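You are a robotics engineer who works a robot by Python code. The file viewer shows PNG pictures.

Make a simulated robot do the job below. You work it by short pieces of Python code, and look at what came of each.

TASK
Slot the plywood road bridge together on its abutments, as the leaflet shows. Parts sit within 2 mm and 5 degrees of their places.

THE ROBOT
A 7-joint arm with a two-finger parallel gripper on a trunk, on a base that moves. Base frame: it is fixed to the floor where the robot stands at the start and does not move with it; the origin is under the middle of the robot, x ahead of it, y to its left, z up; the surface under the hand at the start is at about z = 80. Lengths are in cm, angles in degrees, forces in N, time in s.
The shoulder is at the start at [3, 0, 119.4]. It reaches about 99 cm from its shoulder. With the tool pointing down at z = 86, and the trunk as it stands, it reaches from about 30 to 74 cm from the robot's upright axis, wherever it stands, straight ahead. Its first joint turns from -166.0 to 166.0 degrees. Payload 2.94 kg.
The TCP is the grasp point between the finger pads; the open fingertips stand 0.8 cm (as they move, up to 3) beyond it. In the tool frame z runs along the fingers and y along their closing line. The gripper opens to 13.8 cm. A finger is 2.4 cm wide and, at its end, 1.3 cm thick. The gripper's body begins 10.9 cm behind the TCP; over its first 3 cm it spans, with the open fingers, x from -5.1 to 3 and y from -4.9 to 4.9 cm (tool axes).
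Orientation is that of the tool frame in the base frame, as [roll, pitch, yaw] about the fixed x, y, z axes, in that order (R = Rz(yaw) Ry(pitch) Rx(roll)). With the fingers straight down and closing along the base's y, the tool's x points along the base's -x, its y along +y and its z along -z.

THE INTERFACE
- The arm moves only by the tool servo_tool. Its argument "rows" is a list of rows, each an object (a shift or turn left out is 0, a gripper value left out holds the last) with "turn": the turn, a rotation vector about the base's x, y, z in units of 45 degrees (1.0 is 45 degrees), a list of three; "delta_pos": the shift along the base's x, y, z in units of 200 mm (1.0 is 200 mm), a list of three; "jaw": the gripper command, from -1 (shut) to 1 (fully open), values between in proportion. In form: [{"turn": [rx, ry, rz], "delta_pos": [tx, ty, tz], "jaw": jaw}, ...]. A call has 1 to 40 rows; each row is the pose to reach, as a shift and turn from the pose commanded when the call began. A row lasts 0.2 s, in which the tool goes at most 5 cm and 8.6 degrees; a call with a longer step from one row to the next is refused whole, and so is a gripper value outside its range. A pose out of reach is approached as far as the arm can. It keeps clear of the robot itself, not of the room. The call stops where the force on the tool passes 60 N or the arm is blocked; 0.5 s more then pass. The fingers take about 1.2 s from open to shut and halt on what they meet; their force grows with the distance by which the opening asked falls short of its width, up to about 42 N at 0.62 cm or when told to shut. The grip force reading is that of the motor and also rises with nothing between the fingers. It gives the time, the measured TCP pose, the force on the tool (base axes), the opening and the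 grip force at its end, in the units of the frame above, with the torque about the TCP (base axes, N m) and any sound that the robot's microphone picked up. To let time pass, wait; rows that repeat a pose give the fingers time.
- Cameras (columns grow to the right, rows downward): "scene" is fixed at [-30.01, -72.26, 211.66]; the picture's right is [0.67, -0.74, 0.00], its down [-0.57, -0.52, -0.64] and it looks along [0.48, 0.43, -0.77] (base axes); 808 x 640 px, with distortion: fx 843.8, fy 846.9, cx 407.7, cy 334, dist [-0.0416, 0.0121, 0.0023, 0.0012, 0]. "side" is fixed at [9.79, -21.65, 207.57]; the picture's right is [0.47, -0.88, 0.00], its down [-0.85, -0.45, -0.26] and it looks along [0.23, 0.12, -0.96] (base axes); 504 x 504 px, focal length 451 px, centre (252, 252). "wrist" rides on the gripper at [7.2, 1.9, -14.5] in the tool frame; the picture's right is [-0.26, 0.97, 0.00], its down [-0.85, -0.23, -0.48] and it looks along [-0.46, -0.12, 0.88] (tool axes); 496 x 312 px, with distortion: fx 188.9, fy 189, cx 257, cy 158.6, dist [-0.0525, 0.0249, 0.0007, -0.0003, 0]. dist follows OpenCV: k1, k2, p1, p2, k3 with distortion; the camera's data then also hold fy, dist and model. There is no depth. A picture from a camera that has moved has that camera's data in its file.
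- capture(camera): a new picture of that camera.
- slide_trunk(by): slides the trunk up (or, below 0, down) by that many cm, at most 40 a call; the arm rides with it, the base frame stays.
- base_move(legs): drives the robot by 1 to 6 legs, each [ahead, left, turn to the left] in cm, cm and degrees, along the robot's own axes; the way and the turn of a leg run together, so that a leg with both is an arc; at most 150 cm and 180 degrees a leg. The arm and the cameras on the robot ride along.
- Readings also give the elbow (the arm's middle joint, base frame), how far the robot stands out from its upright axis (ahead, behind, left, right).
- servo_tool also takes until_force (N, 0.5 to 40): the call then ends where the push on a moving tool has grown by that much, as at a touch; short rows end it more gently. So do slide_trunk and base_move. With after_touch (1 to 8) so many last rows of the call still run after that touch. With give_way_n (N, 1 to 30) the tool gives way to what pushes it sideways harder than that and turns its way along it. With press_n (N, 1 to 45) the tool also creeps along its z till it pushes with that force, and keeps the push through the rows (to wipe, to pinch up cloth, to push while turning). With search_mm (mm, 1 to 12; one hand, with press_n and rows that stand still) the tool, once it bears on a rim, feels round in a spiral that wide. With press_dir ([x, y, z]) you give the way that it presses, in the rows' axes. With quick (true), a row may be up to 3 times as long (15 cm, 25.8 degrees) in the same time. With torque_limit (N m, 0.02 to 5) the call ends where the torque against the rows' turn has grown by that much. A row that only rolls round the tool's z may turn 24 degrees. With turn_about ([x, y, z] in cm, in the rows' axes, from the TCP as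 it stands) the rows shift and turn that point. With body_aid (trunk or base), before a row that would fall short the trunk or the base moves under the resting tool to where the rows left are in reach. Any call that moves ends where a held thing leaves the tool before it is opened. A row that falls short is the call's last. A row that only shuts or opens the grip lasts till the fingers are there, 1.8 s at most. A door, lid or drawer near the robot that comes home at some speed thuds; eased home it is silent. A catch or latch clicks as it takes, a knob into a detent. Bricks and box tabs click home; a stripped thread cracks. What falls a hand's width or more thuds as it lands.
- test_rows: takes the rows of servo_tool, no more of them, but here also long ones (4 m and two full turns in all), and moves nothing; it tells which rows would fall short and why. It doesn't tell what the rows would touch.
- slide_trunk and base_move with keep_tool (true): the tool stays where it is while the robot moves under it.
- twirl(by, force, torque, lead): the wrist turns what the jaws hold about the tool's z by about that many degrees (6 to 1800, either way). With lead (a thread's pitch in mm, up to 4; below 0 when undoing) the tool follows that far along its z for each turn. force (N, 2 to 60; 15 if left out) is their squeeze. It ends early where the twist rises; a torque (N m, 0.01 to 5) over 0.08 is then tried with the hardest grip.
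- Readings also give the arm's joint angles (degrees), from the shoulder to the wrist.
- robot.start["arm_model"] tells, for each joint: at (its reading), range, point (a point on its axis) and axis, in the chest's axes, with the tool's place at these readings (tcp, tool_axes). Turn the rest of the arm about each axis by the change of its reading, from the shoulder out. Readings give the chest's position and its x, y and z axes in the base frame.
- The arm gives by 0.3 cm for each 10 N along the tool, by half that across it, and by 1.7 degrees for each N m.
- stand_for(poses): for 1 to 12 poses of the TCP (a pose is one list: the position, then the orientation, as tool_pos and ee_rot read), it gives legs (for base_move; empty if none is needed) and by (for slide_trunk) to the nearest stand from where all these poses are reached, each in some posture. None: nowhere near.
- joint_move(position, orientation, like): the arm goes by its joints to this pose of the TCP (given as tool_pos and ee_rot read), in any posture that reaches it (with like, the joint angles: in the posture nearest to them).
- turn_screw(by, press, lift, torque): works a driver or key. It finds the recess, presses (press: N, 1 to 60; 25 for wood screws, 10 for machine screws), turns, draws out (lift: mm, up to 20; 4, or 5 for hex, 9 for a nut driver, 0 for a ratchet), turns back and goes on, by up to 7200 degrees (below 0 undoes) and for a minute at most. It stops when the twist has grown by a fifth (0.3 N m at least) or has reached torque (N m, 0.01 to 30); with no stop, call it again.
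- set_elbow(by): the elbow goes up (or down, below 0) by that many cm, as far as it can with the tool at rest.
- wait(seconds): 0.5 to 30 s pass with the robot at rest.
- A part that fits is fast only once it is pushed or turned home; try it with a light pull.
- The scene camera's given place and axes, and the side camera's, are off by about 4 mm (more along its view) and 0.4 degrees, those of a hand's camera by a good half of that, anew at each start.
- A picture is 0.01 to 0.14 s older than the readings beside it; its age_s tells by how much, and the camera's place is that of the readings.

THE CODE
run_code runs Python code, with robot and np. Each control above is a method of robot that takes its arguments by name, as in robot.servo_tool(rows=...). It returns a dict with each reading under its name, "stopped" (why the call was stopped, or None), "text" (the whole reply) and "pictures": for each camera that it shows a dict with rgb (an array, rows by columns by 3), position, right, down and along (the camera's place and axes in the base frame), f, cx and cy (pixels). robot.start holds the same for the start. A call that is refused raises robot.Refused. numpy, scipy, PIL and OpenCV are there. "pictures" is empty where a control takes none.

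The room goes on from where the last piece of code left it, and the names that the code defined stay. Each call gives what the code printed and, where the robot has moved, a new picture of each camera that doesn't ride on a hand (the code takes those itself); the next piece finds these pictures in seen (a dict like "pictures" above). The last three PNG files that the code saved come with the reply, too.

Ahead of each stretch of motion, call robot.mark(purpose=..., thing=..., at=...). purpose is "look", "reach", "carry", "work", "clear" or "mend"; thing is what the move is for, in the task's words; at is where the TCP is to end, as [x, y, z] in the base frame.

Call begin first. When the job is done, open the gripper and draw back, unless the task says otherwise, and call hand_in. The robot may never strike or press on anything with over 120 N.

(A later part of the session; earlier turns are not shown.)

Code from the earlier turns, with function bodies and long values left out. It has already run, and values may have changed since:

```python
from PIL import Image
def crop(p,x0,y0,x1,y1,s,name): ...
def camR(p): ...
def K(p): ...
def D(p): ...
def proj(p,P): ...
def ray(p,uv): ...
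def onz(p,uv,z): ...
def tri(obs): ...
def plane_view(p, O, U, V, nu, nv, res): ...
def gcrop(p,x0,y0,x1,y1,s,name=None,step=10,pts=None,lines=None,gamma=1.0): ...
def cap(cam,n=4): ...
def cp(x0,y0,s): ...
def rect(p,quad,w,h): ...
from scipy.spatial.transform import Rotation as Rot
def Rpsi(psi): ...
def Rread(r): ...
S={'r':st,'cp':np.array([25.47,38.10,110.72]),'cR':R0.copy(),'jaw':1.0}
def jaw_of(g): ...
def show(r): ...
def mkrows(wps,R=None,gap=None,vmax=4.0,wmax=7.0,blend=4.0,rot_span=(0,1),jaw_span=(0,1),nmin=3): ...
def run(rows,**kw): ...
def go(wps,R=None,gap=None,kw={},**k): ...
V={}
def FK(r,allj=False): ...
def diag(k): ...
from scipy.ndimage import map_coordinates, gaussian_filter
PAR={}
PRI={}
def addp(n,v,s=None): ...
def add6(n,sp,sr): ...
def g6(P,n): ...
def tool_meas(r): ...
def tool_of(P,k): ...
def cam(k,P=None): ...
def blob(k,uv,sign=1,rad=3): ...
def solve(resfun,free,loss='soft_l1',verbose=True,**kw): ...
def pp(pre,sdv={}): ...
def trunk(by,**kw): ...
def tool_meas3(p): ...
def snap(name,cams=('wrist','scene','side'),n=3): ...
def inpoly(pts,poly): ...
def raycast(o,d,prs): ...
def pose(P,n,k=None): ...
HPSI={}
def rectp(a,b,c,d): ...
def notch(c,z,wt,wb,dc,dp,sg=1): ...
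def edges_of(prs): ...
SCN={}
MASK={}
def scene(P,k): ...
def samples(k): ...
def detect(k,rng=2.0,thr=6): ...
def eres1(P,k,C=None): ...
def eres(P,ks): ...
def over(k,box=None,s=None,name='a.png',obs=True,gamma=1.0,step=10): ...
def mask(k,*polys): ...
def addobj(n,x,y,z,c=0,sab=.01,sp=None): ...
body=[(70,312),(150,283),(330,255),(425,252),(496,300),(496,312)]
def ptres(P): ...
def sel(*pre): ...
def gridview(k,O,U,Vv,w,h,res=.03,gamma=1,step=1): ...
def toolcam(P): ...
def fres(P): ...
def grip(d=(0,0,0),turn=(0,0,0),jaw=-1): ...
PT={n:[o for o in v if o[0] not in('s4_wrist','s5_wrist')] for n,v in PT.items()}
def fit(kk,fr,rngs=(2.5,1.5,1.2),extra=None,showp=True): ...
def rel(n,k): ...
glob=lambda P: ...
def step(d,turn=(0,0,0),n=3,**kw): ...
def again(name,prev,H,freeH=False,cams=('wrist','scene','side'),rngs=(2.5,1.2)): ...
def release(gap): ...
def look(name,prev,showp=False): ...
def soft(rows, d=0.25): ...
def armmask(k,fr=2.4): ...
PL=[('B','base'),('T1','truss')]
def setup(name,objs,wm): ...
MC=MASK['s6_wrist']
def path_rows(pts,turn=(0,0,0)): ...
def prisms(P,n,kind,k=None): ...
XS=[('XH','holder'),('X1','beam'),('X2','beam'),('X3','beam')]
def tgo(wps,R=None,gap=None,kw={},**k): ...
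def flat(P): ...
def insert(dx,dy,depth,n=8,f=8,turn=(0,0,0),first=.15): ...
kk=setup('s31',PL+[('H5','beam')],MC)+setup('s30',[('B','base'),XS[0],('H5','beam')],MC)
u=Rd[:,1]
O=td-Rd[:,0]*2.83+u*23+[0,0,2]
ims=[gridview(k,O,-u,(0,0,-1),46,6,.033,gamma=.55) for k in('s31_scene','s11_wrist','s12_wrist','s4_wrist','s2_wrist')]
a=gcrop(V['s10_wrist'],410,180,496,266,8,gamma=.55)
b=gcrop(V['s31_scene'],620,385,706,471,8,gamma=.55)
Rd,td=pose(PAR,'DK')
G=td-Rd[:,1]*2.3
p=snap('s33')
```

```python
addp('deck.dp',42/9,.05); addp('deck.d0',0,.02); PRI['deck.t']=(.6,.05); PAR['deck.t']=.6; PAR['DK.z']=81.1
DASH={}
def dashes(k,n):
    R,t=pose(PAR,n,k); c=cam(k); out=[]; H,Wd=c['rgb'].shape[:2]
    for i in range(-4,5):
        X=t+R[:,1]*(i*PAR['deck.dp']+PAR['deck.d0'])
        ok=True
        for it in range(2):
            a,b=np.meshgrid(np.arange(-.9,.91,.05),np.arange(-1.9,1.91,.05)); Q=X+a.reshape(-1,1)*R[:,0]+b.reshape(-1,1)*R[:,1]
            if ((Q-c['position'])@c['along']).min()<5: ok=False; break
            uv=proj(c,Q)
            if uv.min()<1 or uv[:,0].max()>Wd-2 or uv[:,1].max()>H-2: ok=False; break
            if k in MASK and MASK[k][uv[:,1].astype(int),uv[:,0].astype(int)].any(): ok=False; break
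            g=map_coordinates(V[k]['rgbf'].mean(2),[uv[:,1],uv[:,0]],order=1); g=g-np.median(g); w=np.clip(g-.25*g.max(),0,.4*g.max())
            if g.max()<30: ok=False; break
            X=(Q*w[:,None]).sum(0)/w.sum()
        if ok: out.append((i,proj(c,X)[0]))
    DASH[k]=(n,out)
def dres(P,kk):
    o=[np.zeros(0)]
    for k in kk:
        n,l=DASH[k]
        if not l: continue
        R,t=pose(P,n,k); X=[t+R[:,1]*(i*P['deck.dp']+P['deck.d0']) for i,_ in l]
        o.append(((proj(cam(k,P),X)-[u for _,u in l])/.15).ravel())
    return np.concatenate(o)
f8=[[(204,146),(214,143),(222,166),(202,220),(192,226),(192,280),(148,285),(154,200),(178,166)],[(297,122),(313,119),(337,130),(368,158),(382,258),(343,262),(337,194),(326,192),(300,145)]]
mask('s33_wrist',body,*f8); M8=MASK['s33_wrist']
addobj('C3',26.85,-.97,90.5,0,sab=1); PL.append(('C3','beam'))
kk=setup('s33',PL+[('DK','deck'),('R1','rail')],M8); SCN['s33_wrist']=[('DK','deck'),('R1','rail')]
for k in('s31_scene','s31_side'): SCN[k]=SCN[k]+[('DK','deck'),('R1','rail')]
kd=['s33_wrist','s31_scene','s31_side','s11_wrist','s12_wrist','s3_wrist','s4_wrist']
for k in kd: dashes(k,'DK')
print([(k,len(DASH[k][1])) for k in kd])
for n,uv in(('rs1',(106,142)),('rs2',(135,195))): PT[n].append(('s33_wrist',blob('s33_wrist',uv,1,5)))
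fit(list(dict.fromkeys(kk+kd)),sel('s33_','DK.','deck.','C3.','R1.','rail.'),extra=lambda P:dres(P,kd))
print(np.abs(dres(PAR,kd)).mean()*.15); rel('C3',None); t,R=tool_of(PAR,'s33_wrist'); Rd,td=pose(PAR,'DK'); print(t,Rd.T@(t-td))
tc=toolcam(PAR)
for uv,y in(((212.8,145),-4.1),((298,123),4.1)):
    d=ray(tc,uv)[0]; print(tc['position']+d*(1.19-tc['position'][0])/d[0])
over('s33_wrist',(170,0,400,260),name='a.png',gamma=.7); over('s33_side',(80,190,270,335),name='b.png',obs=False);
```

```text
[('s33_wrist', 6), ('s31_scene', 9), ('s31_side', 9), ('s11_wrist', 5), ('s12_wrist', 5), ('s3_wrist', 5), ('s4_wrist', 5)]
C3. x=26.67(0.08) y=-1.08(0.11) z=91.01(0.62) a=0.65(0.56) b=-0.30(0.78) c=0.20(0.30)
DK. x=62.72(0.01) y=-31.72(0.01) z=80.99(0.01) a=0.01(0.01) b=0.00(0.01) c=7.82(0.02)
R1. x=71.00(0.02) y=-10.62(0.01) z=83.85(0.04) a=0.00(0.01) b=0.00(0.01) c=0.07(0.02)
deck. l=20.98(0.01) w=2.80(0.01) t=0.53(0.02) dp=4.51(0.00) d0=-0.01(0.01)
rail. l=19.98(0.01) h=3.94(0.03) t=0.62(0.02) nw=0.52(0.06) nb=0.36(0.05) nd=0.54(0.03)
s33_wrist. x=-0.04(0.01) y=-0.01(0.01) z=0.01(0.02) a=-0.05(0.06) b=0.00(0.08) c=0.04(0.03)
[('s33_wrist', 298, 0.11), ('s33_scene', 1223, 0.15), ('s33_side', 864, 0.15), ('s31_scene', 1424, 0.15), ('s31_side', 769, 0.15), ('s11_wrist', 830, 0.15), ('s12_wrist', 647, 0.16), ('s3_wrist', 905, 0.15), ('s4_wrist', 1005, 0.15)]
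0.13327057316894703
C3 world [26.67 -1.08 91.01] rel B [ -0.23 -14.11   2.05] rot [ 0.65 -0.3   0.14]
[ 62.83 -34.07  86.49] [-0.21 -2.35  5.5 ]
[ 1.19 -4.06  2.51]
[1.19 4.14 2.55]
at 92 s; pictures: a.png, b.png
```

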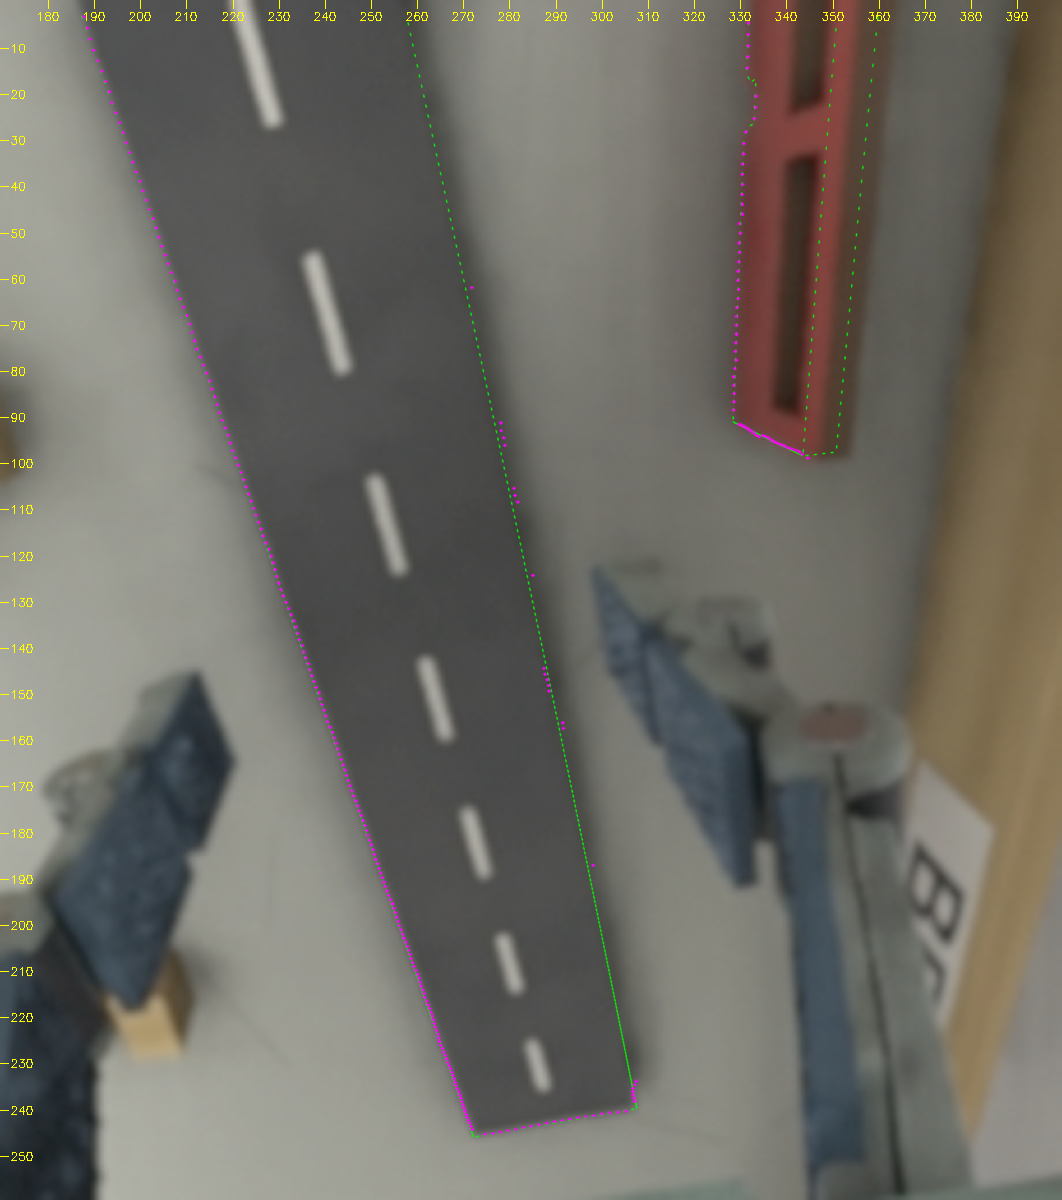

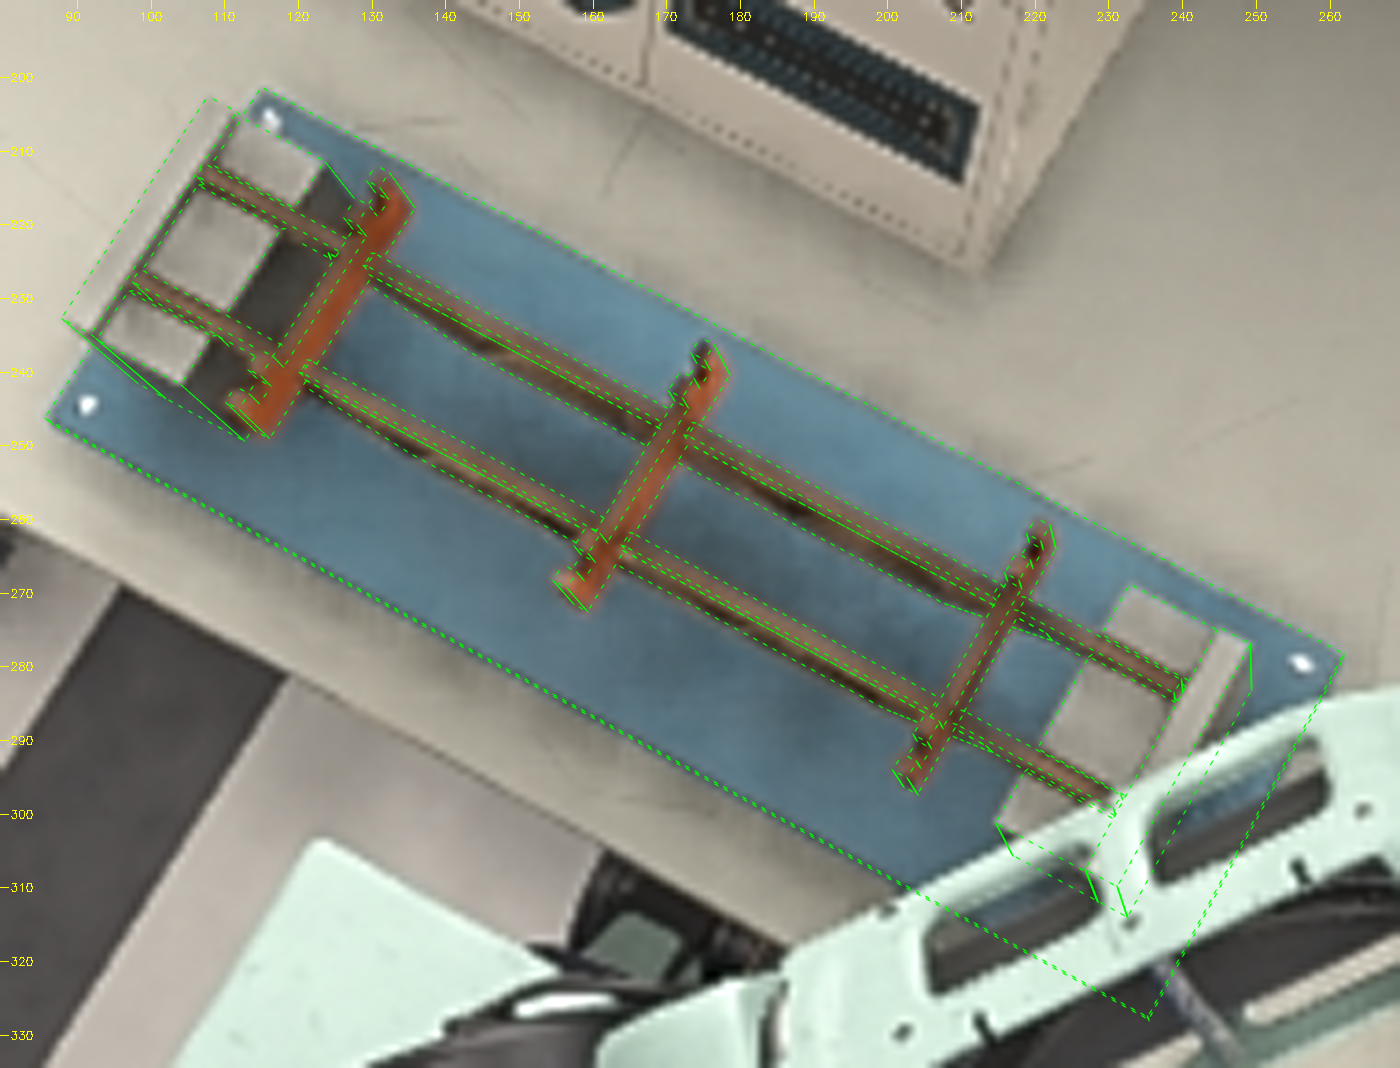

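```python
PRI['C3.z']=(90.5,.03); fit(['s33_side'],sel('C3.')); rel('C3',None)
G=td-Rd[:,1]*2.3
run(soft(mkrows([(G[0]+.08,G[1]+.03,83.08)],Rpsi(-90+7.78),vmax=1.3),.15))
snap('s34',('wrist',)); setup('s34',SCN['s33_wrist'],M8); dashes('s34_wrist','DK')
fit(['s34_wrist'],sel('s34_'),extra=lambda P:dres(P,['s34_wrist'])); t,R=tool_of(PAR,'s34_wrist'); e=Rd.T@(t-td); print(t,e,Rot.from_matrix(R@Rpsi(-90+7.82).T).as_rotvec(degrees=True))
if abs(e[0])<.3 and 82.95<t[2]<83.25:
    r=run([{'jaw':jaw_of(7)},{'jaw':jaw_of(6)},{'jaw':jaw_of(4.6)}])
    p=snap('s35'); gcrop(p,0,0,496,312,2.8,'a.png',step=20)
```

```text
C3. x=26.74(0.03) y=-0.99(0.02) z=90.50(0.03) a=0.66(0.57) b=-0.03(0.80) c=0.07(0.28)
[('s33_side', 861, 0.15)]
C3 world [26.74 -0.99 90.5 ] rel B [ -0.16 -14.02   1.54] rot [ 0.66 -0.03  0.02]
t 93.3 pos [63.1, -34.1, 83.08] rot [-179.8, -0.1, 98.0] F [0.7, 0.0, -1.0] T [0.0, -0.02, -0.03] gap 8.15 0.0 q [-135.9, -74.0, -128.4, 37.9, -49.7, 81.7, 67.0] chest [0.08, -0.04, 105.47] stop None
  cmd [ 63.11 -33.97  83.08]
s34 cam in tool [  7.22   1.84 -14.73] in cmd [  7.07   1.83 -14.74]
s34_wrist. x=-0.04(0.01) y=-0.01(0.01) z=0.01(0.01) a=0.03(0.06) b=0.04(0.07) c=0.02(0.03)
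[('s34_wrist', 340, 0.26)]
[ 63.07 -34.12  83.16] [ 0.02 -2.42  2.17] [0.04 0.28 0.19]
t 94.9 pos [63.1, -34.11, 83.1] rot [-179.8, -0.1, 98.0] F [0.6, -0.2, 0.6] T [0.01, -0.01, -0.03] gap 5.59 37.8 q [-135.9, -74.0, -128.4, 37.8, -49.7, 81.7, 67.0] chest [0.08, -0.04, 105.47] stop None
  cmd [ 63.11 -33.97  83.08]
s35 cam in tool [  7.22   1.84 -14.73] in cmd [  7.06   1.83 -14.76]
at 95 s; pictures: scene, side, a.png
```

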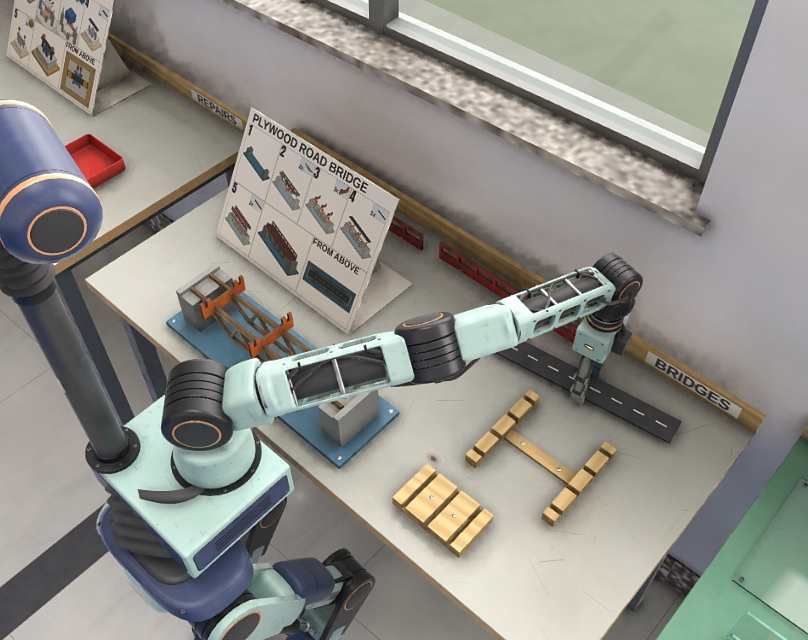

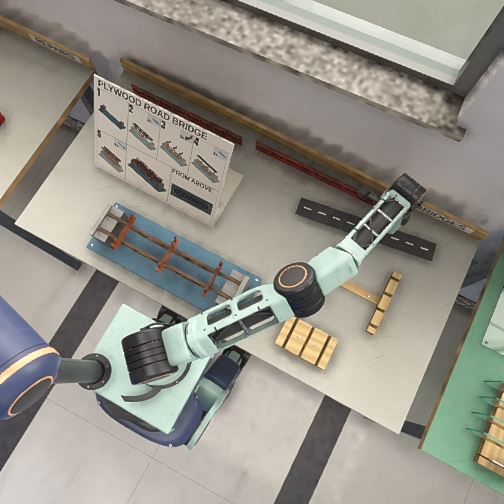

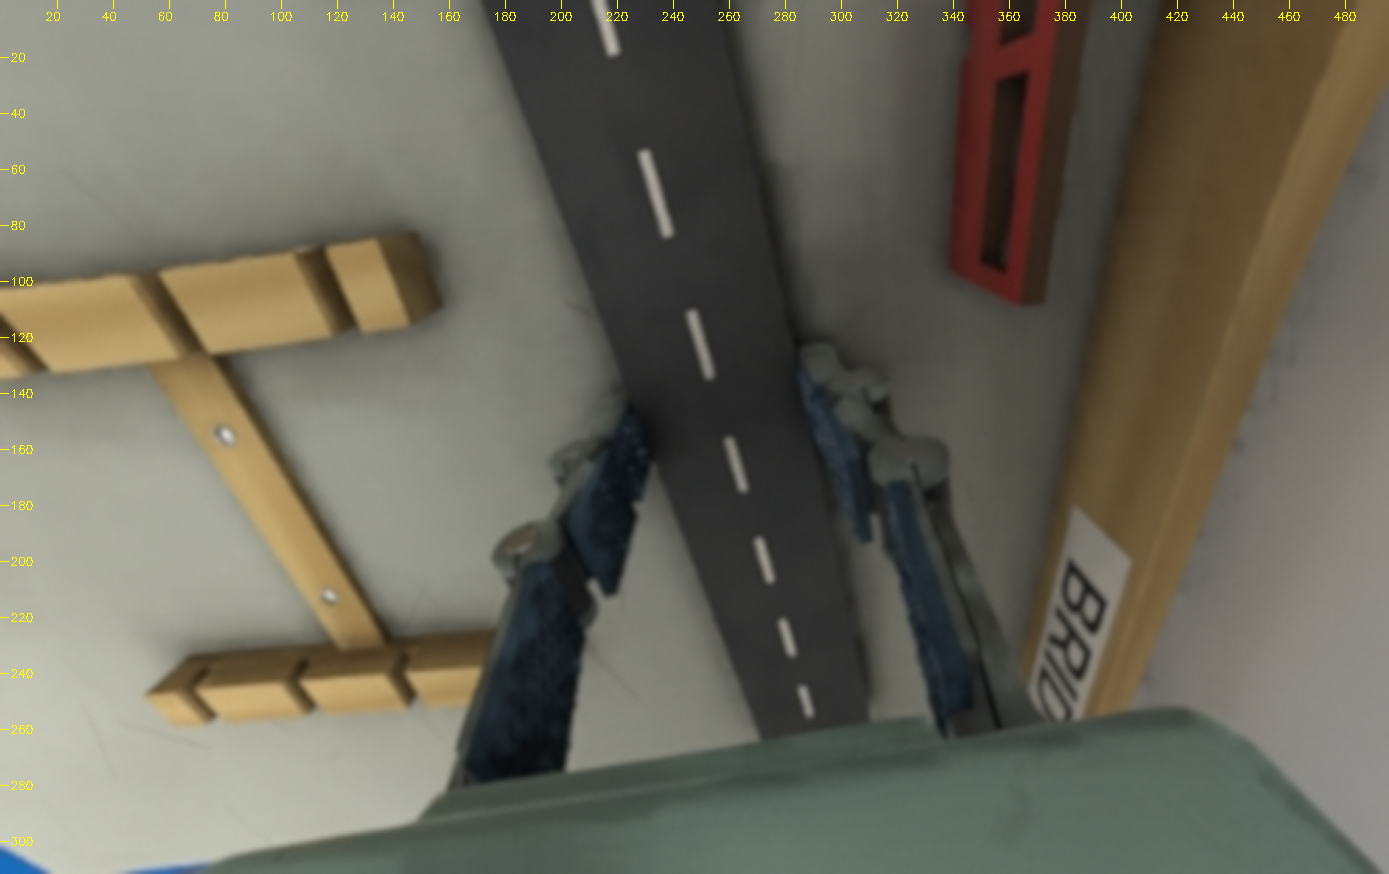

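```python
robot.mark(purpose='carry',thing='road deck',at=[26.88,10.65,93.2])
r=tgo([(S['cp'][0]-.1,S['cp'][1],89),(36,-20,99.5),(26.9,10.7,99.5),(26.9,10.7,95.4)],Rpsi(-89.97),blend=[3,8,2.5],vmax=3.5)
if r:
    p=snap('s36'); diag('s36_wrist'); gcrop(p,0,0,496,312,2.8,'a.png',step=20);
```

```text
24 every row is in reach
t 100.2 pos [26.82, 10.59, 95.53] rot [-179.9, 0.0, 90.1] F [0.2, 0.0, -0.9] T [-0.02, 0.02, 0.01] gap 5.59 38.3 q [-61.5, -13.5, -33.4, 139.0, -9.3, 52.9, 124.6] chest [0.08, -0.04, 105.48] stop None
  cmd [26.9 10.7 95.4]
s36 cam in tool [  7.18   2.08 -14.6 ] in cmd [  7.07   2.01 -14.73]
s36_wrist FK [26.91 10.54 95.43] read [26.82, 10.59, 95.53] cmd [26.9 10.7 95.4] fromcam [26.98 10.53 95.65] | rot err FK [-0.12  0.16 -0.13] read [-0.    0.1   0.07] cam [-0.16  0.08 -0.1 ]
at 100 s; pictures: scene, side, a.png
```

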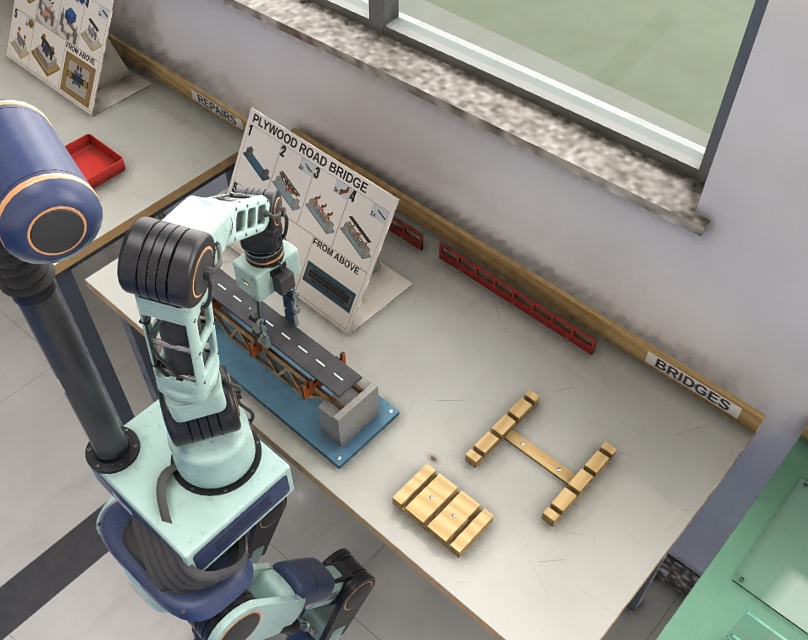

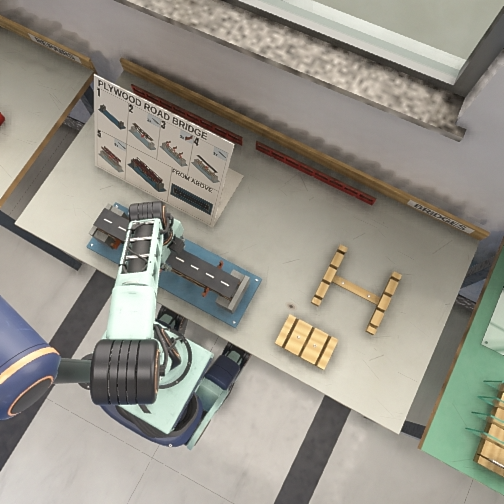

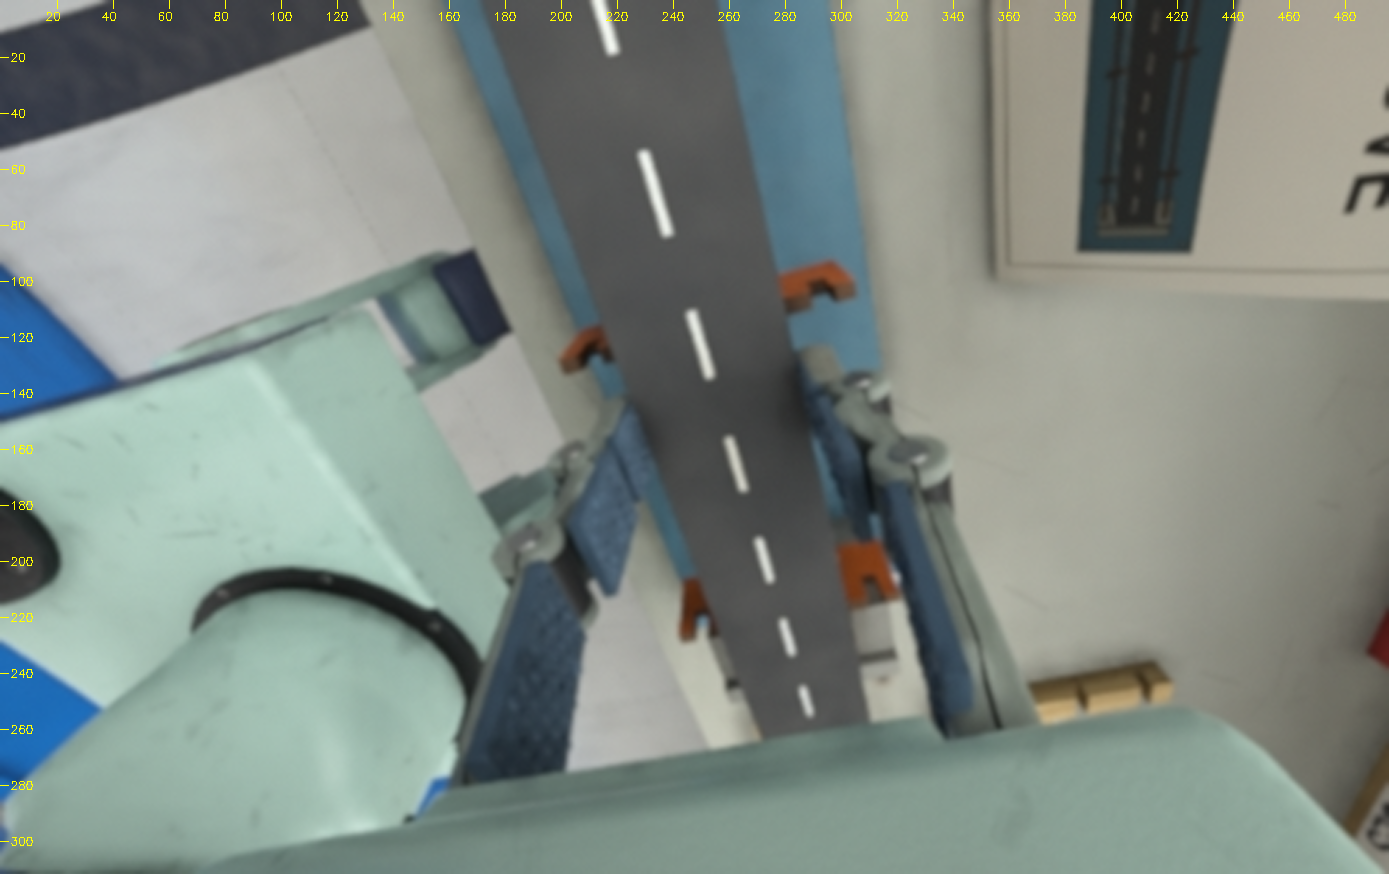

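```python
f5=[[(216,144),(226,141),(236,163),(220,214),(208,226),(202,278),(158,285),(176,195),(196,162)],[(284,124),(298,121),(316,133),(340,160),(374,258),(330,262),(316,196),(308,194),(286,148)]]
mask('s36_wrist',body,*f5); M5=MASK['s36_wrist']
HPSI['H6']=-90; addobj('H6',0,2.42,-2.17,0,sab=.5,sp=.1); PRI['H6.c']=(0,.15); PRI['H6.x']=(0,.03)
kk=setup('s36',PL+[('H6','deck')],M5)
for k in kk: dashes(k,'H6')
print([(k,len(DASH[k][1])) for k in kk])
for n in('C1','C2','C3'): PRI[n+'.b']=(0,.3)
fit(kk+['s33_side','s33_scene','s31_wrist','s26_wrist'],sel('H6.','s36_','C1.','C2.','C3.'),extra=lambda P:dres(P,kk)); rel('H6','s36_wrist')
for n in('C1','C2','C3'): rel(n,None)
over('s36_wrist',(180,80,340,250),name='a.png',gamma=.8); over('s36_scene',(205,260,385,440),name='b.png',gamma=.8);
```

```text
[('s36_wrist', 5), ('s36_scene', 4), ('s36_side', 3)]
C1. x=26.95(0.01) y=27.15(0.02) z=90.46(0.03) a=-0.83(0.25) b=0.45(0.16) c=0.42(0.12)
C2. x=26.86(0.01) y=13.12(0.01) z=90.52(0.01) a=-0.14(0.17) b=0.09(0.12) c=-0.00(0.06)
C3. x=26.83(0.01) y=-0.96(0.01) z=90.49(0.02) a=-0.27(0.34) b=0.21(0.18) c=0.15(0.12)
H6. x=0.00(0.01) y=2.44(0.01) z=-2.19(0.02) a=-0.04(0.08) b=0.24(0.36) c=-0.10(0.03)
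s36_wrist. x=-0.08(0.01) y=0.03(0.01) z=-0.00(0.02) a=-0.18(0.05) b=-0.00(0.05) c=-0.10(0.03)
[('s36_wrist', 577, 0.16), ('s36_scene', 698, 0.15), ('s36_side', 295, 0.06), ('s33_side', 865, 0.15), ('s33_scene', 1209, 0.15), ('s31_wrist', 1064, 0.25), ('s26_wrist', 1495, 0.25)]
H6 world [26.82 13.02 93.31] rel B [-0.07 -0.01  4.35] rot [-0.31  0.36 -0.27]
C1 world [26.95 27.15 90.46] rel B [ 0.07 14.11  1.5 ] rot [-0.83  0.45  0.36]
C2 world [26.86 13.12 90.52] rel B [-0.02  0.08  1.56] rot [-0.14  0.09 -0.06]
C3 world [26.83 -0.96 90.49] rel B [ -0.07 -13.99   1.53] rot [-0.27  0.21  0.1 ]
at 100 s; pictures: a.png, b.png
```

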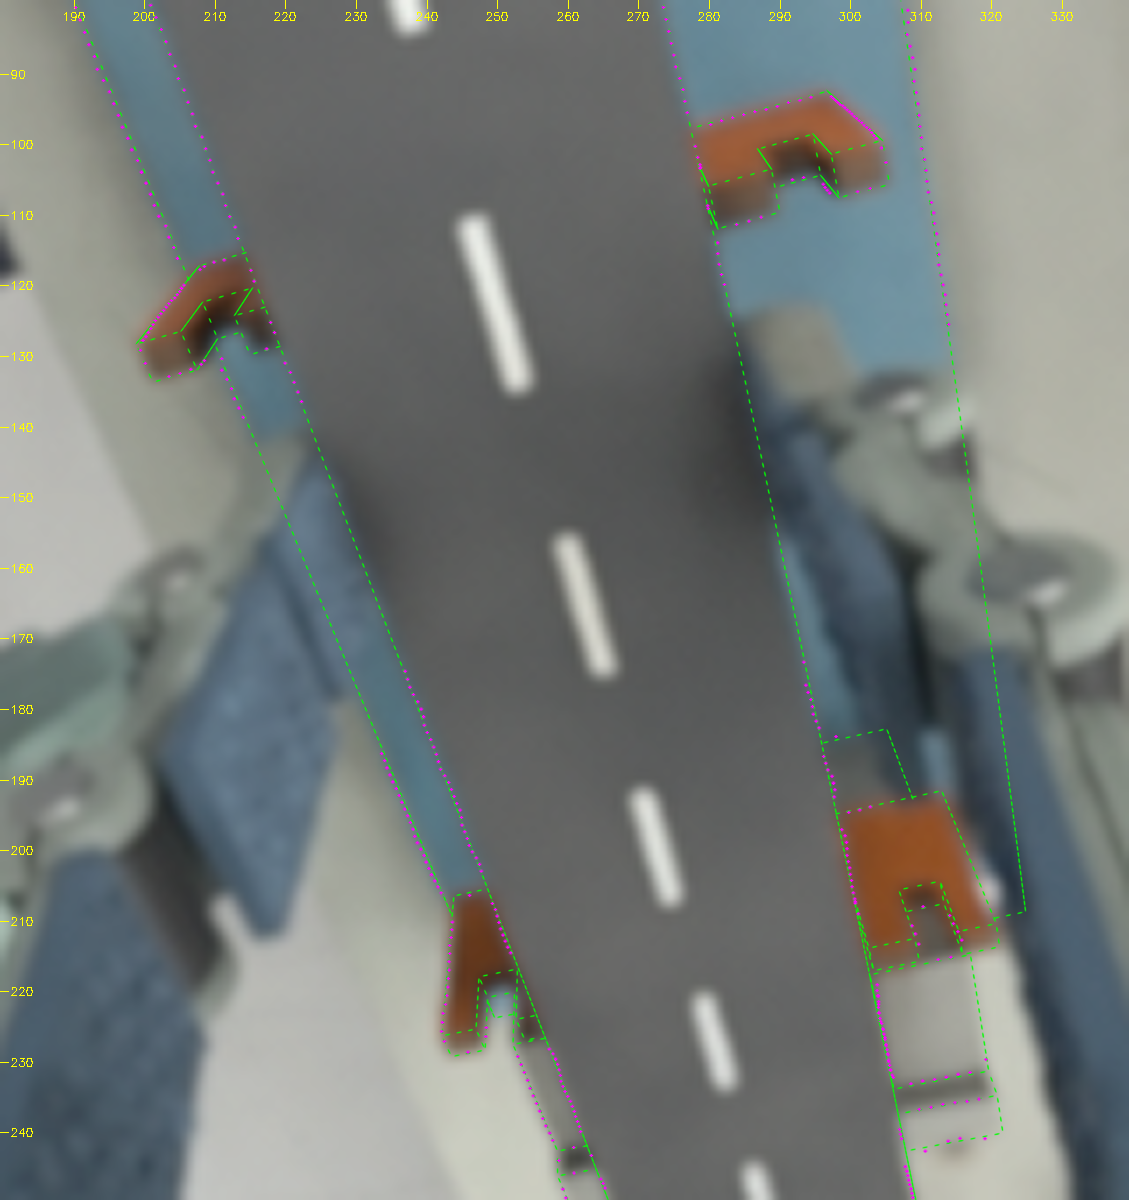

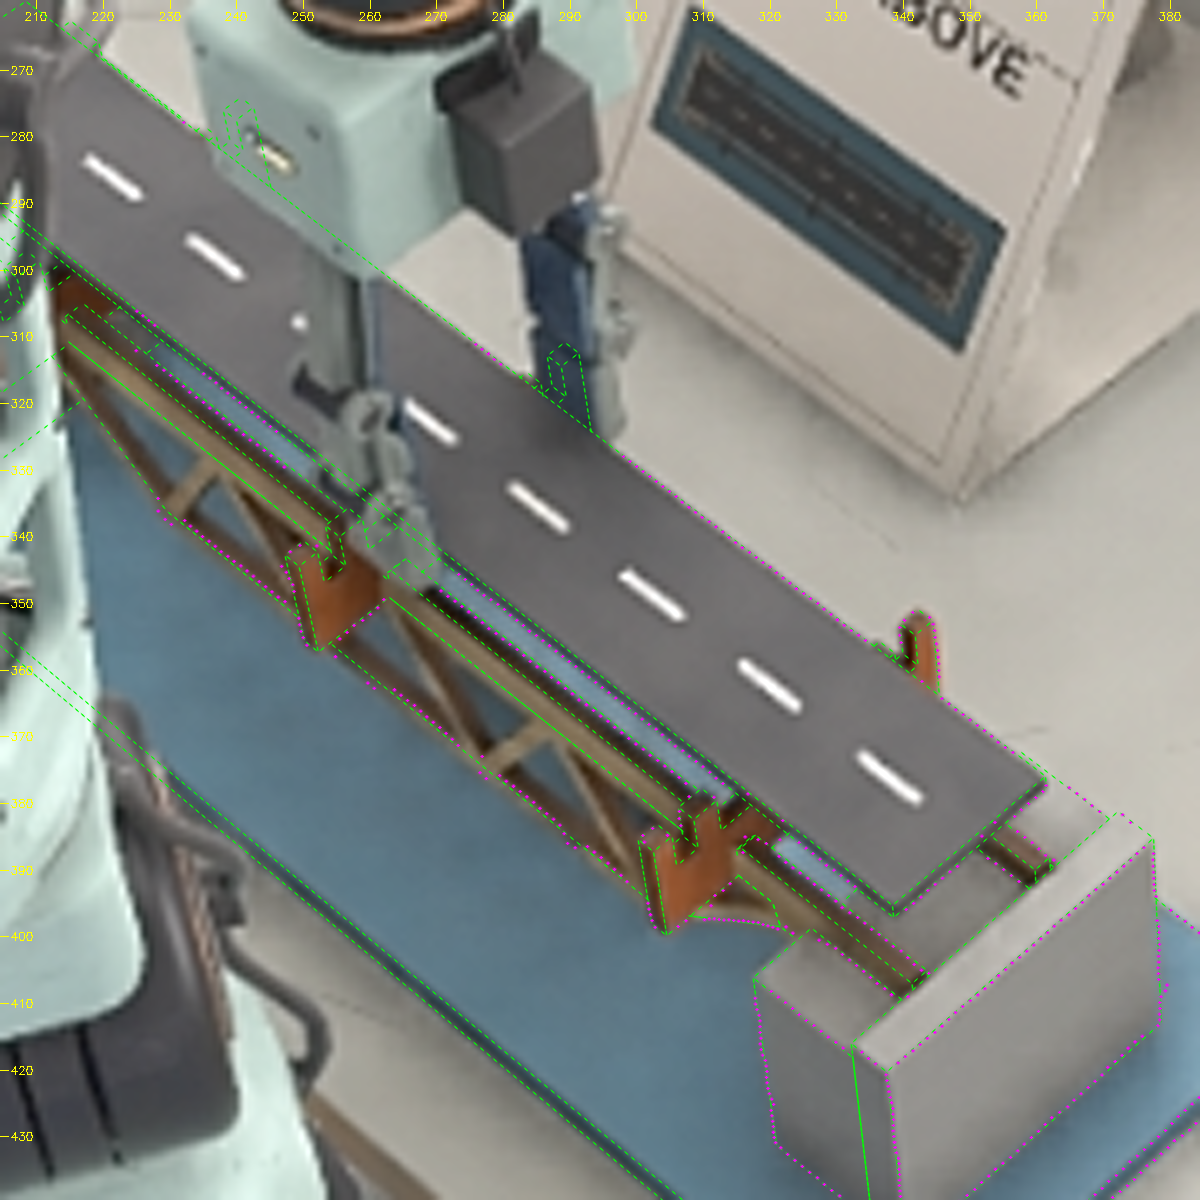

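```python
r=run(path_rows([(.04,.04,-.25),(.04,.04,-.55),(.04,.04,-.68)]),until_force=4)
def deckcheck(name):
    snap(name); kk=setup(name,PL+[('H6','deck')],M5)
    for k in kk: dashes(k,'H6')
    fit(kk,sel(name+'_'),(2.5,1.2),extra=lambda P:dres(P,kk)); d,rv=rel('H6',name+'_wrist')
    R,t=pose(PAR,'H6',name+'_wrist'); e=np.array([R.T@(pose(PAR,n)[1]-t) for n in('C1','C2','C3')]); print(e); return d,rv,e
d,rv,e=deckcheck('s37')
if r['stopped'] is None and np.abs(e[:,0]).max()<.08 and abs(d[1]-.04)<.1:
    insert(0,0,2.3,8,f=7)
    deckcheck('s38'); over('s38_wrist',(180,80,340,250),name='a.png',gamma=.8,obs=False)
```

```text
t 101.1 pos [26.82, 10.66, 94.88] rot [-179.8, 0.0, 90.1] F [0.6, 0.3, -1.2] T [-0.02, 0.04, -0.03] gap 5.59 37.9 q [-61.5, -12.6, -33.6, 139.6, -8.9, 51.5, 124.2] chest [0.08, -0.04, 105.48] stop None
  cmd [26.94 10.74 94.72]
s37 cam in tool [  7.19   1.85 -14.53] in cmd [  7.11   1.77 -14.68]
s37_wrist. x=-0.05(0.01) y=0.04(0.01) z=-0.02(0.01) a=-0.18(0.04) b=-0.03(0.05) c=-0.06(0.03)
[('s37_wrist', 564, 0.15), ('s37_scene', 562, 0.15), ('s37_side', 314, 0.14)]
H6 world [26.78 13.11 92.62] rel B [-0.11  0.08  3.66] rot [-0.32  0.4  -0.23]
[[  0.14  14.05  -2.09]
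 [  0.1    0.02  -2.1 ]
 [  0.11 -14.05  -2.21]]
at 101 s; pictures: scene, side
```

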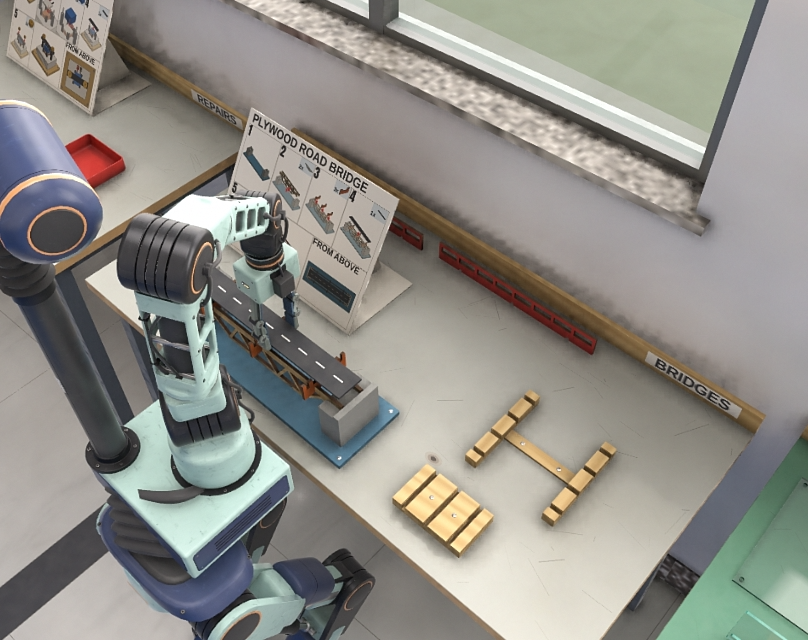

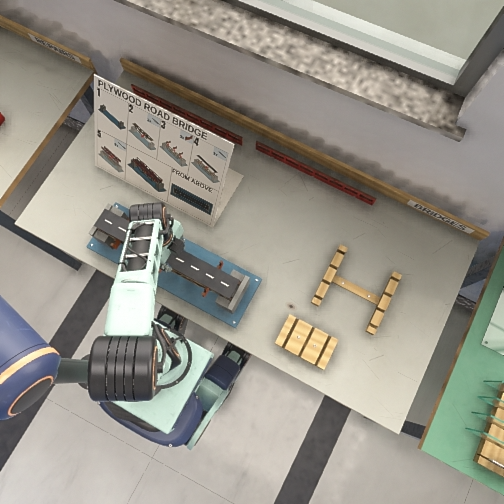

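```python
r=run(path_rows([(.09,-.02,-.04)]))
d,rv,e=deckcheck('s38')
if np.abs(e[:,0]).max()<.08 and abs(d[1]-.04)<.1:
    insert(0,0,2.3,8,f=7)
    deckcheck('s39'); over('s39_wrist',(180,80,340,250),name='a.png',gamma=.8,obs=False)
```

```text
t 101.7 pos [26.88, 10.6, 94.75] rot [-179.9, 0.0, 90.1] F [0.5, 0.1, -0.5] T [-0.01, 0.0, -0.03] gap 5.59 37.7 q [-61.5, -12.3, -33.8, 139.5, -8.8, 51.3, 123.8] chest [0.08, -0.04, 105.48] stop None
  cmd [27.03 10.72 94.68]
s38 cam in tool [  7.16   2.15 -14.69] in cmd [  7.04   2.01 -14.76]
s38_wrist. x=-0.05(0.01) y=0.09(0.01) z=0.01(0.01) a=-0.16(0.04) b=0.03(0.04) c=-0.11(0.02)
[('s38_wrist', 608, 0.15), ('s38_scene', 662, 0.15), ('s38_side', 292, 0.15)]
H6 world [26.94 13.11 92.58] rel B [0.06 0.07 3.62] rot [-0.31  0.38 -0.21]
[[ -0.02  14.05  -2.05]
 [ -0.07   0.02  -2.06]
 [ -0.06 -14.05  -2.17]]
clock: 102.9
tool_pos: [27.06, 10.56, 94.59]
ee_rot: [179.9, -0.1, 90.0]
wrist_force: [-0.6, -0.3, 0.2]
wrist_torque: [-0.04, -0.02, 0.02]
finger_gap: 5.59
finger_force: 37.8
joint angles: [-61.1, -12.2, -33.8, 139.9, -8.7, 50.5, 123.6]
elbow: [2.0, -4.97, 141.31]
joints allow a turn about the tool's z of: [50.0, -360.0]
trunk travel left (down, up): [-27.6, 17.8]
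robot x, y, heading: [0.06, -0.08, -0.1]
stands out: [32.2, 28.3, 28.3, 28.3]
chest position: [0.08, -0.04, 105.47]
chest axes: [[1.0, 0.0, 0.0001], [0.0, 1.0, 0.0], [-0.0001, 0.0, 1.0]]
stopped in row 4: the force on the tool changed by as much as was asked; the commanded pose now lies on the row's line, as far along as the tool got
t 102.9 pos [27.06, 10.56, 94.59] rot [179.9, -0.1, 90.0] F [-0.6, -0.3, 0.2] T [-0.04, -0.02, 0.02] gap 5.59 37.8 q [-61.1, -12.2, -33.8, 139.9, -8.7, 50.5, 123.6] chest [0.08, -0.04, 105.47] stop stopped in row 4: the force on the tool changed by as much as was asked; the commanded pose now lies on the row's line, as far along as the tool got
  cmd [27.06 10.56 94.59]
s39 cam in tool [  7.28   1.85 -14.56] in cmd [  7.28   1.85 -14.56]
s39_wrist. x=-0.09(0.01) y=0.06(0.01) z=-0.04(0.01) a=-0.21(0.04) b=0.04(0.04) c=0.03(0.02)
[('s39_wrist', 611, 0.15), ('s39_scene', 547, 0.15), ('s39_side', 279, 0.06)]
H6 world [26.97 13.06 92.3 ] rel B [0.08 0.03 3.35] rot [-0.21  0.21 -0.23]
[[ -0.06  14.09  -1.8 ]
 [ -0.1    0.06  -1.78]
 [ -0.09 -14.01  -1.87]]
at 103 s; pictures: scene, side, a.png
```

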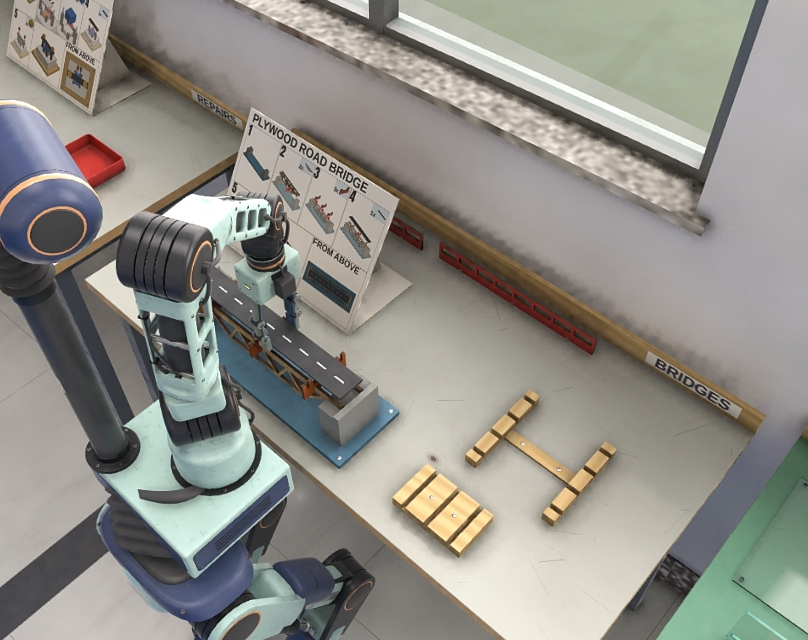

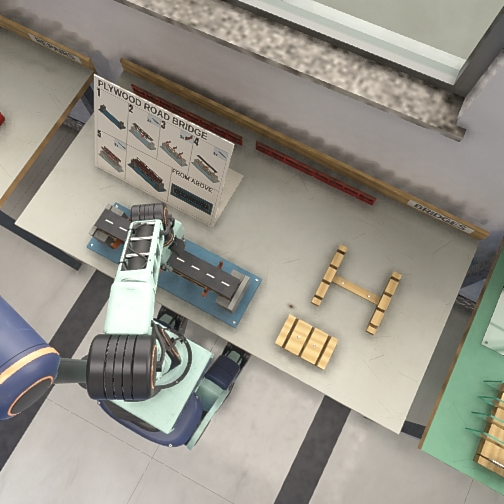

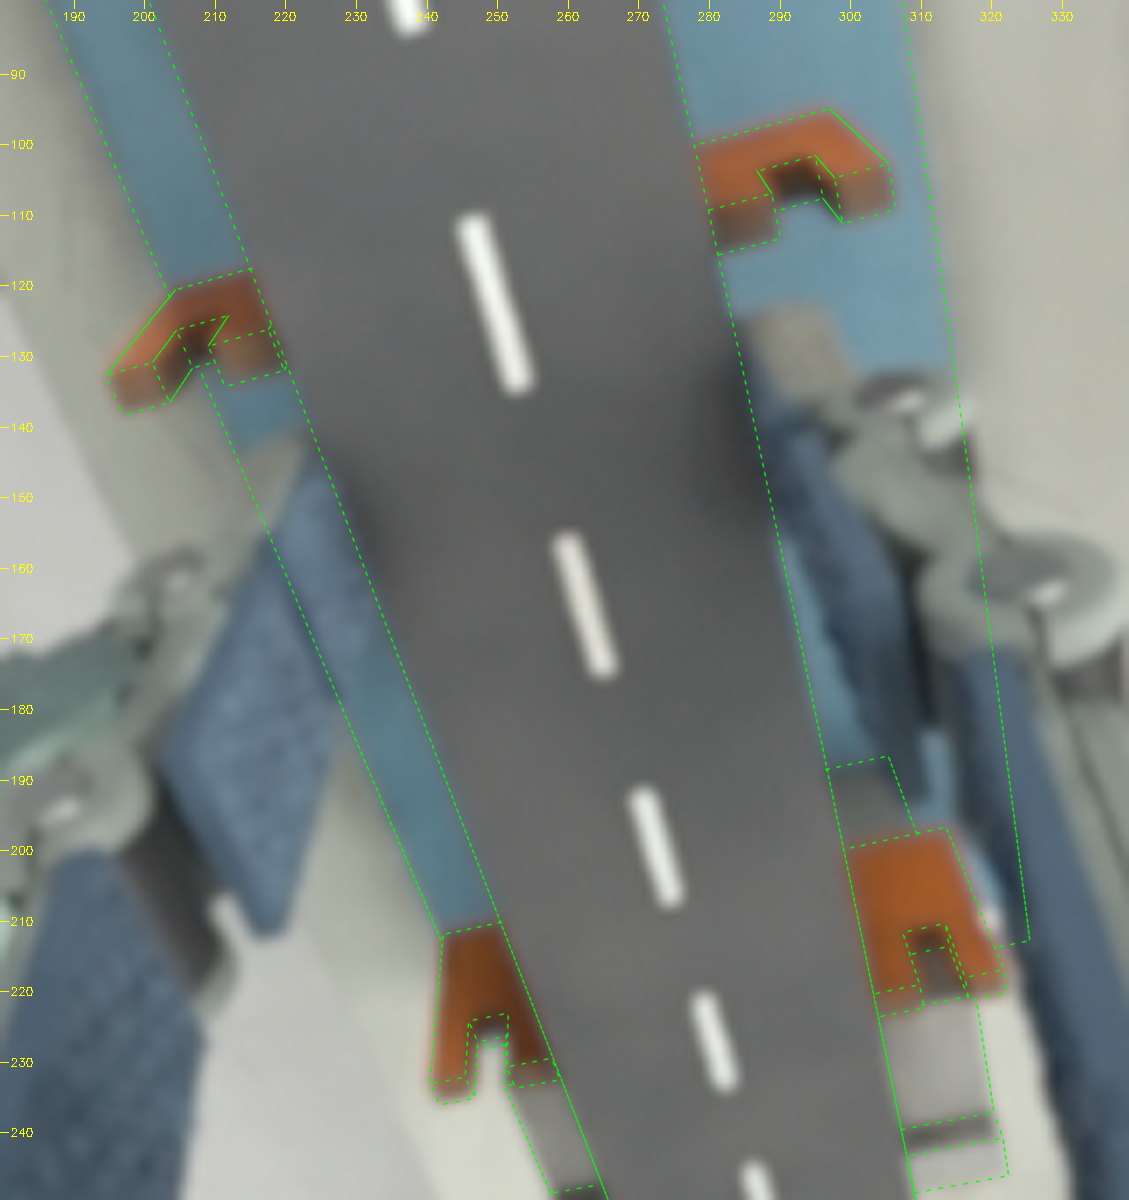

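```python
r=run(path_rows([(-.08,0,.06)]))
d,rv,e=deckcheck('s40')
if np.abs(e[:,0]).max()<.055 and abs(d[1]-.04)<.1:
    insert(0,0,2.0,7,f=7)
    deckcheck('s41'); over('s41_wrist',(180,80,340,250),name='a.png',gamma=.8,obs=False)
```

```text
t 103.4 pos [26.86, 10.55, 94.56] rot [180.0, 0.0, 90.0] F [-0.1, -0.2, -0.5] T [-0.04, 0.0, 0.03] gap 5.59 38.3 q [-61.1, -12.5, -33.4, 140.0, -8.9, 50.7, 123.9] chest [0.08, -0.04, 105.47] stop None
  cmd [26.98 10.56 94.65]
s40 cam in tool [  7.26   2.   -14.56] in cmd [  7.28   1.91 -14.45]
s40_wrist. x=-0.11(0.01) y=0.03(0.01) z=0.01(0.01) a=-0.18(0.04) b=0.03(0.04) c=-0.09(0.03)
[('s40_wrist', 575, 0.15), ('s40_scene', 564, 0.15), ('s40_side', 293, 0.15)]
H6 world [26.81 13.04 92.37] rel B [-0.07  0.01  3.41] rot [-0.24  0.19 -0.23]
[[  0.1   14.11  -1.85]
 [  0.05   0.08  -1.84]
 [  0.06 -13.99  -1.94]]
at 103 s; pictures: scene, side
```

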